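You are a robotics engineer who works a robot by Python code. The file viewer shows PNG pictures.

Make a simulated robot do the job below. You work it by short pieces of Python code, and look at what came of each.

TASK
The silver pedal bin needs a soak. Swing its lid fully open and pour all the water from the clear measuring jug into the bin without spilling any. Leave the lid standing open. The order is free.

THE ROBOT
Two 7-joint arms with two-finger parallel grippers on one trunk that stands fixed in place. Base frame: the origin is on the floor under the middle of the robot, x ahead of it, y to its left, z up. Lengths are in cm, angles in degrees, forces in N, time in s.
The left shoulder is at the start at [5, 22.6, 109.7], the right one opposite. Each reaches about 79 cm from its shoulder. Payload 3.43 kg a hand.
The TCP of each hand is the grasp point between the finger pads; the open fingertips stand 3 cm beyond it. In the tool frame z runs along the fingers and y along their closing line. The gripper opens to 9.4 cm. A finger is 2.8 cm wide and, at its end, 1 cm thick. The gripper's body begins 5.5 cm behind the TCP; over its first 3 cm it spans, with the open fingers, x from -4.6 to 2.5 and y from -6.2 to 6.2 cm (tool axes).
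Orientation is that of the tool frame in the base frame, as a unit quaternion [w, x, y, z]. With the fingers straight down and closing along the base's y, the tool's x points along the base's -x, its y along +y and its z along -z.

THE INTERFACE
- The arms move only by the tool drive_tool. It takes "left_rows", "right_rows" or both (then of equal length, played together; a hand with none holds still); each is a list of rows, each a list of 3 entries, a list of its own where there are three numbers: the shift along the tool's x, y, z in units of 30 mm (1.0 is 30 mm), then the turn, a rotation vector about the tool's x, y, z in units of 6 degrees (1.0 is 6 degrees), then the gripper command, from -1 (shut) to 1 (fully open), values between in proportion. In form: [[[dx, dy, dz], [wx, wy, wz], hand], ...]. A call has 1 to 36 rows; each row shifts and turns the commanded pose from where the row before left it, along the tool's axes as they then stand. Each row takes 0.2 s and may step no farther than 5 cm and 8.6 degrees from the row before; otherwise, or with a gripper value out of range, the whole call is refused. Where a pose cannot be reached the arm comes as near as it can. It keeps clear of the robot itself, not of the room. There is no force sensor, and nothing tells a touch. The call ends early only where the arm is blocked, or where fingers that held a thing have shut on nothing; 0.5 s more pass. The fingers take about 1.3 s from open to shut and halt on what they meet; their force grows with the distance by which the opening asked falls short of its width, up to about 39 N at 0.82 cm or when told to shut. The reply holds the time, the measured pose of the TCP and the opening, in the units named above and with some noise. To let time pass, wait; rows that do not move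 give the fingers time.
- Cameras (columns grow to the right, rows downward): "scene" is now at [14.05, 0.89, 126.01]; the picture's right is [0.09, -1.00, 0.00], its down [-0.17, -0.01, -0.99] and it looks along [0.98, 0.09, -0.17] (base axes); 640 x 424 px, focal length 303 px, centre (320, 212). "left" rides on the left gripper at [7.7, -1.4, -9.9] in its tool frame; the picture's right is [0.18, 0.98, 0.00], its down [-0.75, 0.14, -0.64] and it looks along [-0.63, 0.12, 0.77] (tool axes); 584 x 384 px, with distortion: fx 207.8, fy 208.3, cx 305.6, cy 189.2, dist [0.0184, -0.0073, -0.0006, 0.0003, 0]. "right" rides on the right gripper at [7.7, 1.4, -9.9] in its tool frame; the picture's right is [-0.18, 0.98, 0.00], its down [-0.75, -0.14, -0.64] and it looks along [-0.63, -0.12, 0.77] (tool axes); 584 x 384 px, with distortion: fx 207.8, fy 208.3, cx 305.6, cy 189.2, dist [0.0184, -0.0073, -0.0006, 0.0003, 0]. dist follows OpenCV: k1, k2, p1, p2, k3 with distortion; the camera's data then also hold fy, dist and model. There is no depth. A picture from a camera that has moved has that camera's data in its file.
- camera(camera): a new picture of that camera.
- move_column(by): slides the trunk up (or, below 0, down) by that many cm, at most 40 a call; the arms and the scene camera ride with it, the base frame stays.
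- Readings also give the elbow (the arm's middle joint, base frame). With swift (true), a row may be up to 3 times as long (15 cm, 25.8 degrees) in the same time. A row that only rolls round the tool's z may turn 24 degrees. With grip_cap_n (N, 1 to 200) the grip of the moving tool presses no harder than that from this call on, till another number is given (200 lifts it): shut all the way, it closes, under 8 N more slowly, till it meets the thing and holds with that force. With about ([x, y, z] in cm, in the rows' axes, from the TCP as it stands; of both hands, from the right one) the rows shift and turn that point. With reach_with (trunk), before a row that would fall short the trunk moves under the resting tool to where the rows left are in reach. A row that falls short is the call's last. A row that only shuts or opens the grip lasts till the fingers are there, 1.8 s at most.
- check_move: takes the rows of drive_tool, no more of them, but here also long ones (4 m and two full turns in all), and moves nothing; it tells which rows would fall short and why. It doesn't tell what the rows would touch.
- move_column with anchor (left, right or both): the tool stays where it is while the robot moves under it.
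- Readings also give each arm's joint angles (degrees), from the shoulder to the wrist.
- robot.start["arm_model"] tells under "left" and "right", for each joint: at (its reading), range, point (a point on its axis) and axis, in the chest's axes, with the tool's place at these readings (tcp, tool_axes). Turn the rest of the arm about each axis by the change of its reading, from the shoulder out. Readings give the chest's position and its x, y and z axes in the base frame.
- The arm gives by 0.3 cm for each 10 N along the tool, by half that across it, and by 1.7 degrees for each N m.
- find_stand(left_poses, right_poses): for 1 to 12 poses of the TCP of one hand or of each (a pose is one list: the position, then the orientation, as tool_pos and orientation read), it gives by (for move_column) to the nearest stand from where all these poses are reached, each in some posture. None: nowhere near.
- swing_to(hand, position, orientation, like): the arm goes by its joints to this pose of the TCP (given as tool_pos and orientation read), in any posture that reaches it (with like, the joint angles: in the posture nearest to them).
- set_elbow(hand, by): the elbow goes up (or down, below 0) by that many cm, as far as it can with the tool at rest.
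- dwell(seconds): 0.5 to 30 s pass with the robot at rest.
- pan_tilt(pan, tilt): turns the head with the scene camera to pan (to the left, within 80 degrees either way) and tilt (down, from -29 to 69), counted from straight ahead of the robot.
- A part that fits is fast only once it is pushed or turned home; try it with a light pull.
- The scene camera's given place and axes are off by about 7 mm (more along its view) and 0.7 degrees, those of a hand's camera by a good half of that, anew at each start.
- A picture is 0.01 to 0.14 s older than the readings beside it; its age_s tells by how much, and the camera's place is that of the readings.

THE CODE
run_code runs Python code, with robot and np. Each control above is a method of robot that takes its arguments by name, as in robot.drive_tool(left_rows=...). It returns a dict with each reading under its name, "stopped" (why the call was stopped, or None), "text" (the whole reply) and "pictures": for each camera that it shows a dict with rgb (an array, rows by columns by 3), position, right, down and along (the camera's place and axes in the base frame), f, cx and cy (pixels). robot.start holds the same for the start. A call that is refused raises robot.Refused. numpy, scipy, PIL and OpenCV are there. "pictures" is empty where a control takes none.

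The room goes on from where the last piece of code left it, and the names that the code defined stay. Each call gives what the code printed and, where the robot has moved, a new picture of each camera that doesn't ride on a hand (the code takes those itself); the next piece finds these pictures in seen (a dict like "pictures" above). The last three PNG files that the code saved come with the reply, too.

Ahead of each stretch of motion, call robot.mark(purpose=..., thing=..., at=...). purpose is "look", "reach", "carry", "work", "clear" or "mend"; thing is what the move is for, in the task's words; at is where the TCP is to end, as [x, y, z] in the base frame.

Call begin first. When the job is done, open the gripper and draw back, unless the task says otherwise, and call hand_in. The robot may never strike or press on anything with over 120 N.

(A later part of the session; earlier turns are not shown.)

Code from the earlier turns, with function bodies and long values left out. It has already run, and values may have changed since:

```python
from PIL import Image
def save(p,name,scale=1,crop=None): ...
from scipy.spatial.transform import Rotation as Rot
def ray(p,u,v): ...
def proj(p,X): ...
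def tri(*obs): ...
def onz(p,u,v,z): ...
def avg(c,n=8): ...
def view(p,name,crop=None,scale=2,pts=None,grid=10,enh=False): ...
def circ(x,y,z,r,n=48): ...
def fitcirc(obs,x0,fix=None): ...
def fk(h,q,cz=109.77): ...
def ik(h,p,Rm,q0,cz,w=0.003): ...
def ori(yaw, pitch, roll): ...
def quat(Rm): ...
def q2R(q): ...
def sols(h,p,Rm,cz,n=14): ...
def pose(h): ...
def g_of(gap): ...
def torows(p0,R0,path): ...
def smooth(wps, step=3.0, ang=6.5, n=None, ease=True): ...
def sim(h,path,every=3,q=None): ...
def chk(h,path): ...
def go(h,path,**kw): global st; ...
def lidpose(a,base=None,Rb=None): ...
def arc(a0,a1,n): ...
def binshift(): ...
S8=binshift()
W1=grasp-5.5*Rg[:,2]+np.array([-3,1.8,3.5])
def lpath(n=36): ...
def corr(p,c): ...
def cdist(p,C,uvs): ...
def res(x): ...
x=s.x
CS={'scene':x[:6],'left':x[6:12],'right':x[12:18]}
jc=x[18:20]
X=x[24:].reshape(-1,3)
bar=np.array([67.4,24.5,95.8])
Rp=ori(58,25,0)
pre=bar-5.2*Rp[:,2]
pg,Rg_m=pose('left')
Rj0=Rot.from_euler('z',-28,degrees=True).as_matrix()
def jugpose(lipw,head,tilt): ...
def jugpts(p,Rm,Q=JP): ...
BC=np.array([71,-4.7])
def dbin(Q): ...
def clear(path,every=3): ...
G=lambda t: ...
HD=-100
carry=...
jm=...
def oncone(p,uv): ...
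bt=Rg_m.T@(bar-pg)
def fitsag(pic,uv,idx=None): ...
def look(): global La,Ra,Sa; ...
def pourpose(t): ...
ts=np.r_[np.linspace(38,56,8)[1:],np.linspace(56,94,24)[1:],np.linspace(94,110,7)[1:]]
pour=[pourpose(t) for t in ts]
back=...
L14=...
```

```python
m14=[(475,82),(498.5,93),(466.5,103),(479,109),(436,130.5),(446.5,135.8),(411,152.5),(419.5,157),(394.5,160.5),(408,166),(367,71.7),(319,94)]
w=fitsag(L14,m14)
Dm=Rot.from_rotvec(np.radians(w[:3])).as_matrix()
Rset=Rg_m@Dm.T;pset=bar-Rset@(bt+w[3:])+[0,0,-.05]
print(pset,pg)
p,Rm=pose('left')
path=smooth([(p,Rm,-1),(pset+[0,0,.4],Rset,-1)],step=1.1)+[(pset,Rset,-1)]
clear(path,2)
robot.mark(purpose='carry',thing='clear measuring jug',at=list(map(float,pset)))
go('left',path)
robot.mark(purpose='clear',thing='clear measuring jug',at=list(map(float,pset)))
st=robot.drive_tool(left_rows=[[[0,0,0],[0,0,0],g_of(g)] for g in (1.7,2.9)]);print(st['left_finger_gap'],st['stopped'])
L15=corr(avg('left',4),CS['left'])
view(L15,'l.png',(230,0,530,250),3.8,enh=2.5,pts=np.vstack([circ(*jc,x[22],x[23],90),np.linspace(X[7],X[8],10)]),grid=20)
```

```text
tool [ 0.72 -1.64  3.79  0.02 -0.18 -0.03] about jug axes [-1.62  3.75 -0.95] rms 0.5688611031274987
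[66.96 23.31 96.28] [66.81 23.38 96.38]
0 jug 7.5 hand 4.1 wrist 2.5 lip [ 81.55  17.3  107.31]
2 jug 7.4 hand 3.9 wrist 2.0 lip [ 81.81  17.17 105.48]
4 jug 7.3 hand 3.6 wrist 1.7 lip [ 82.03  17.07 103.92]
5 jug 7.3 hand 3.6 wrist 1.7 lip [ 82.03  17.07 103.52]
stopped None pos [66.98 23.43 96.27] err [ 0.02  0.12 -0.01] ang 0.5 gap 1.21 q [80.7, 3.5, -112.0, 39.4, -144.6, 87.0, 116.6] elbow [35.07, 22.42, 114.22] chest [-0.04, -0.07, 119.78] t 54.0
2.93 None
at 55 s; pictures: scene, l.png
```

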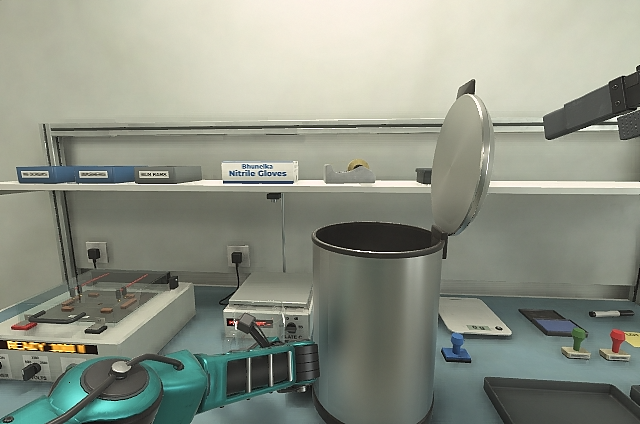

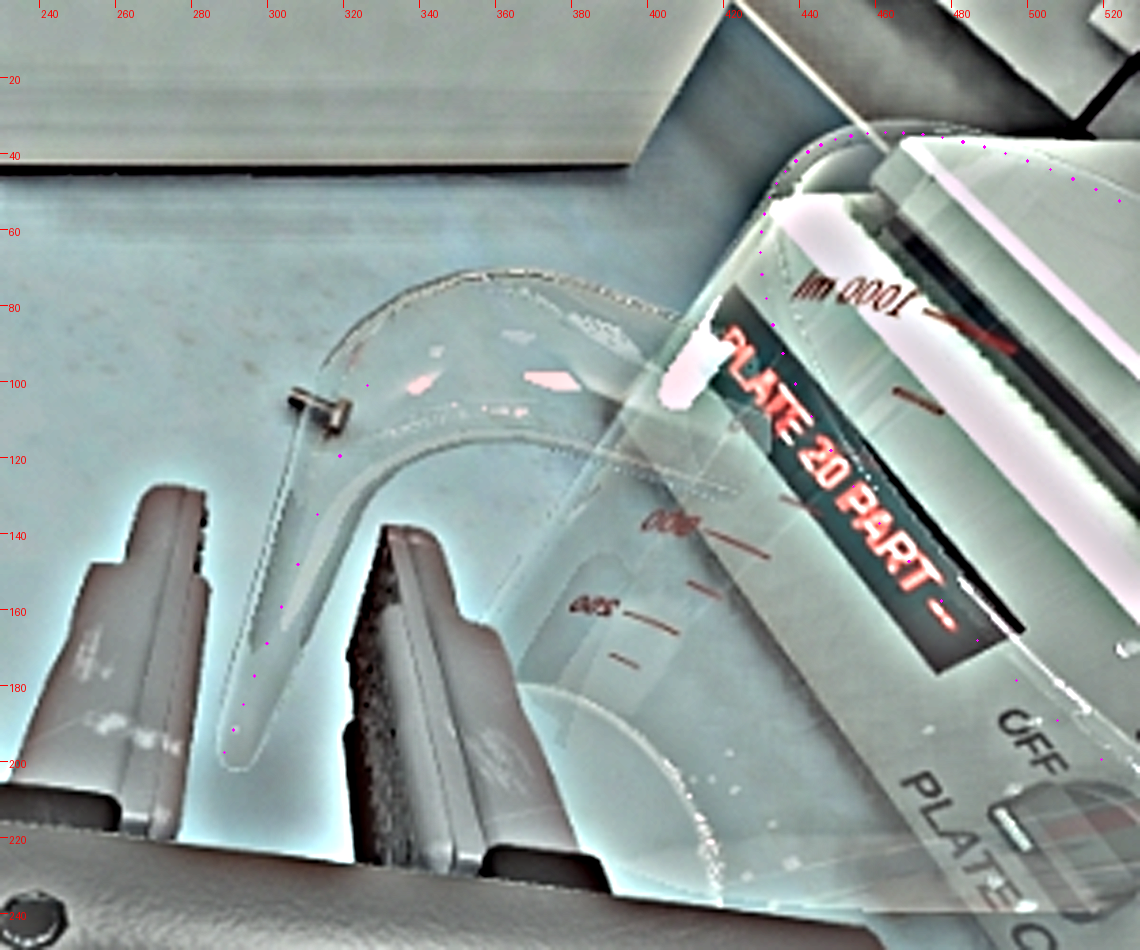

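```python
p,Rm=pose('left')
end=np.array([53,28,111])
path=smooth([(p,Rm,g_of(2.9)),(pre,Rp,g_of(2.9)),(W1,ori(54,25,0),g_of(3.5)),(end,ori(22,25,0),1)],step=2.0,ang=6)
clear(path,2)
if 'every row' in chk('left',path)['text']:
    robot.mark(purpose='clear',thing='clear measuring jug',at=list(map(float,end)))
    go('left',path)
    Sf=binshift();Lf=corr(avg('left',3),CS['left'])
    view(Sf,'s.png',(170,260,480,424),3.5,grid=50);view(Lf,'l.png',None,2,grid=50)
    d=np.abs(Sf['rgb'].astype(int)-S8['rgb'].astype(int));Image.fromarray(np.clip(d*4,0,255).astype(np.uint8)).resize((1280,848)).save('d.png')
```

```text
0 jug 5.4 hand 2.6 wrist 1.5 lip [ 81.32  15.05 103.63]
2 jug 3.3 hand 2.9 wrist 2.9 lip [ 79.32  12.87 104.58]
4 jug 3.0 hand 5.2 wrist 6.1 lip [ 76.15  12.3  107.45]
6 jug 2.8 hand 9.2 wrist 11.1 lip [ 72.13  10.95 110.41]
8 jug 3.6 hand 13.5 wrist 17.0 lip [ 67.78  10.72 113.11]
10 jug 5.6 hand 17.2 wrist 22.2 lip [ 63.97  11.65 115.32]
12 jug 8.4 hand 20.7 wrist 26.7 lip [ 60.73  13.12 117.1 ]
every row is in reach
stopped None pos [ 53.06  28.02 111.05] err [0.06 0.02 0.05] ang 0.4 gap 9.34 q [114.8, 54.3, -120.2, 122.8, -149.4, 79.6, 102.7] elbow [22.64, 46.36, 126.76] chest [0.01, 0.02, 119.59] t 58.3
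rim, pedal, shelf px shift [array([ 0.47, -0.2 ], dtype=float32), array([-0.  ,  0.02], dtype=float32), array([ 0.04, -0.28], dtype=float32)]
at 58 s; pictures: scene, s.png, l.png, d.png
```

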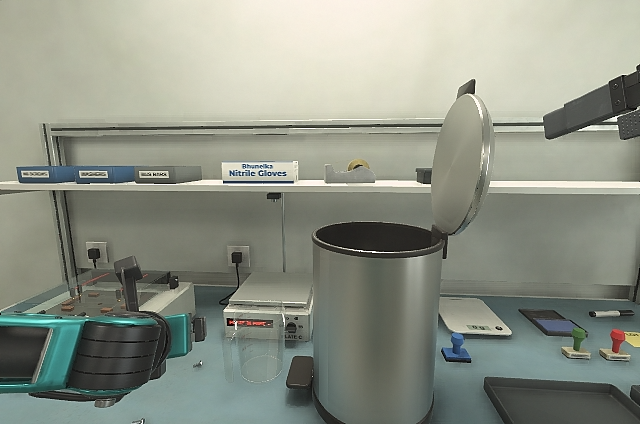

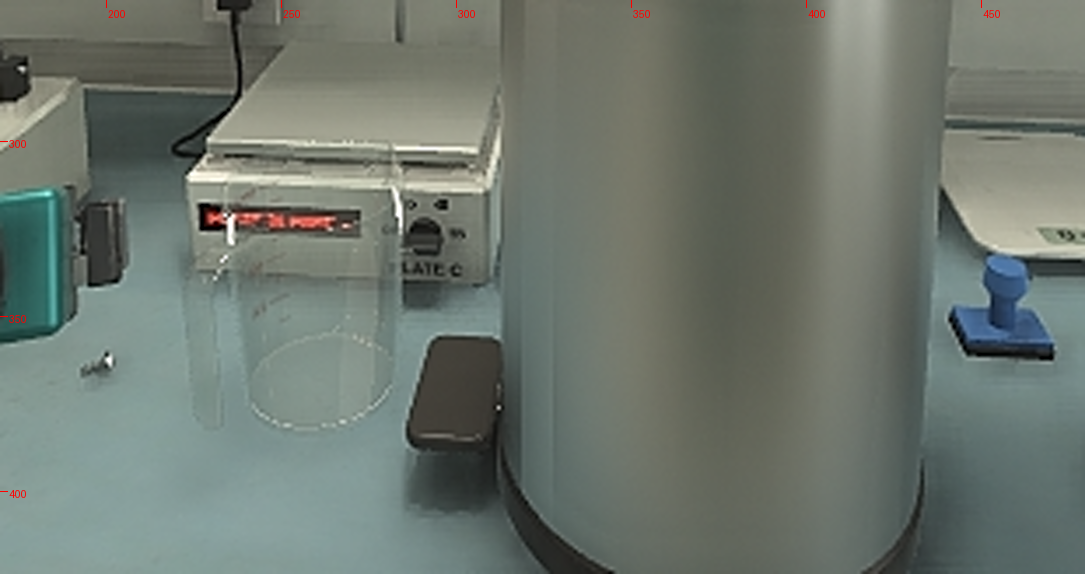

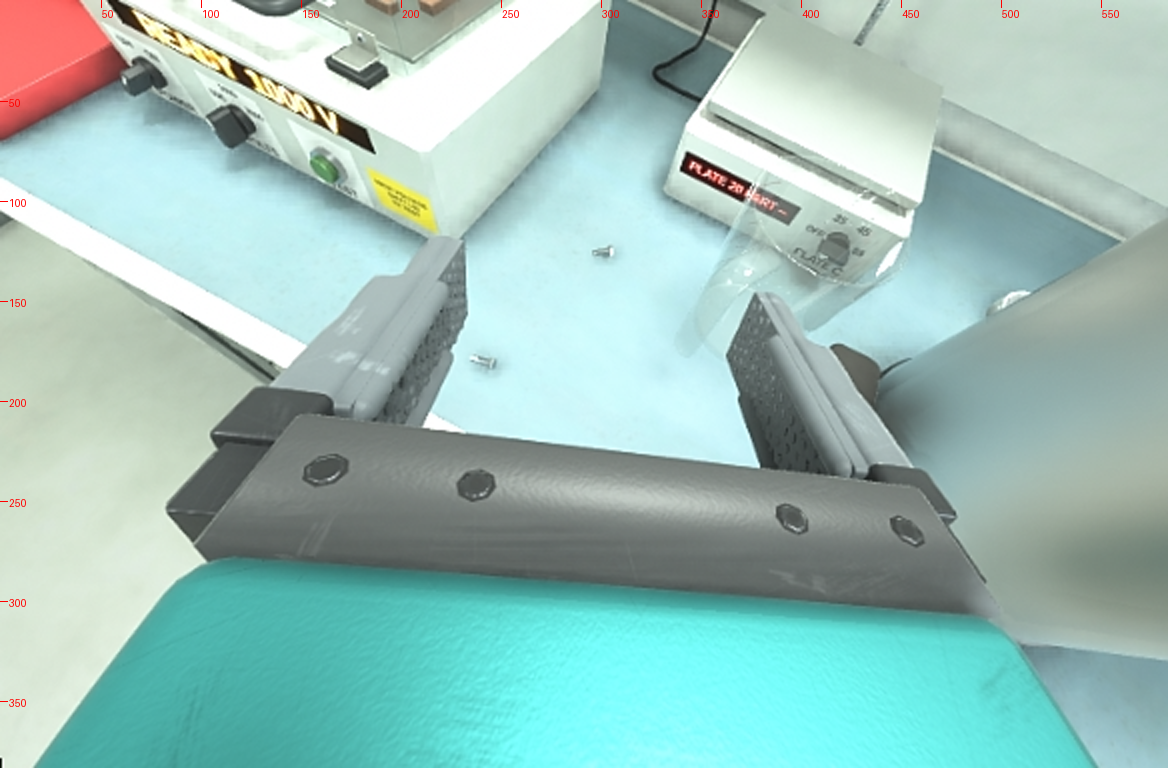

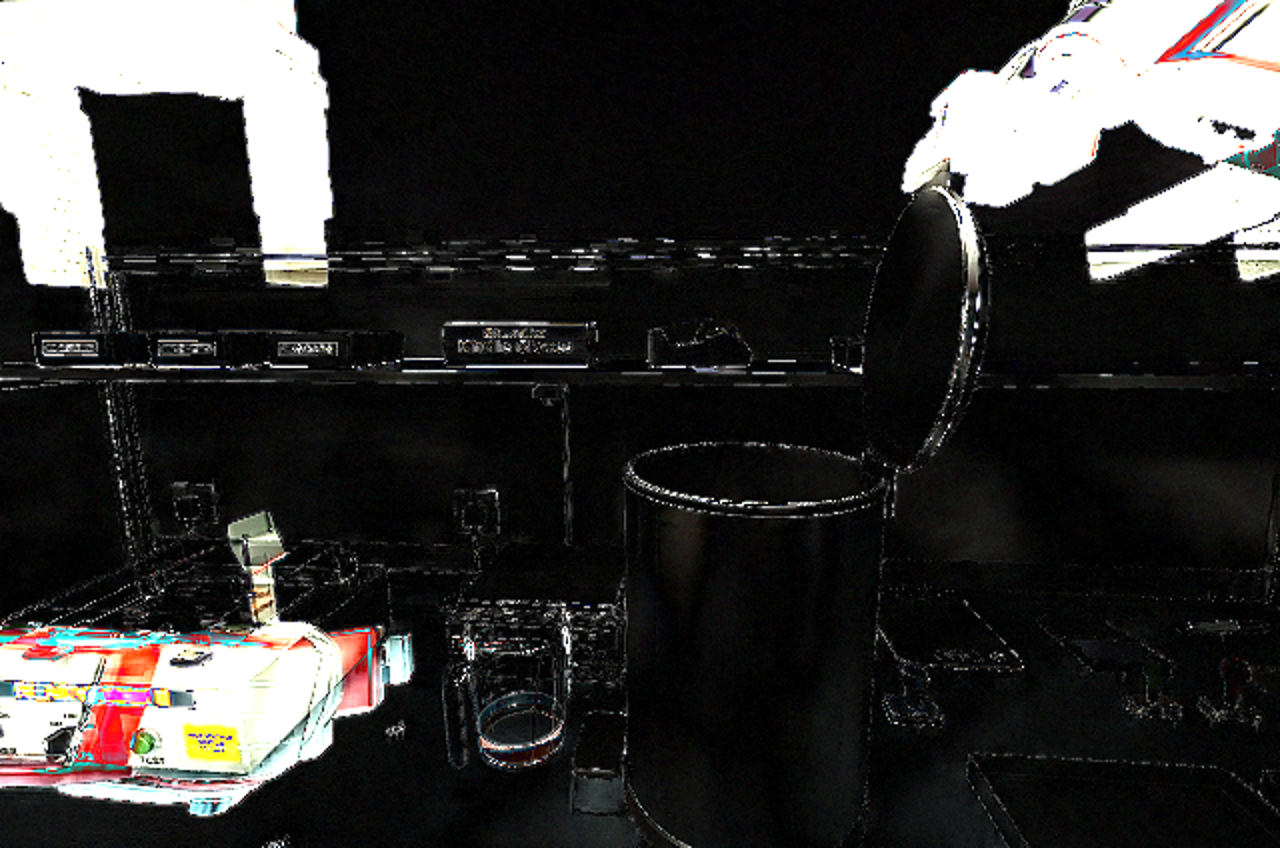

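Request:
hand_in()

```text
Handed in.
```

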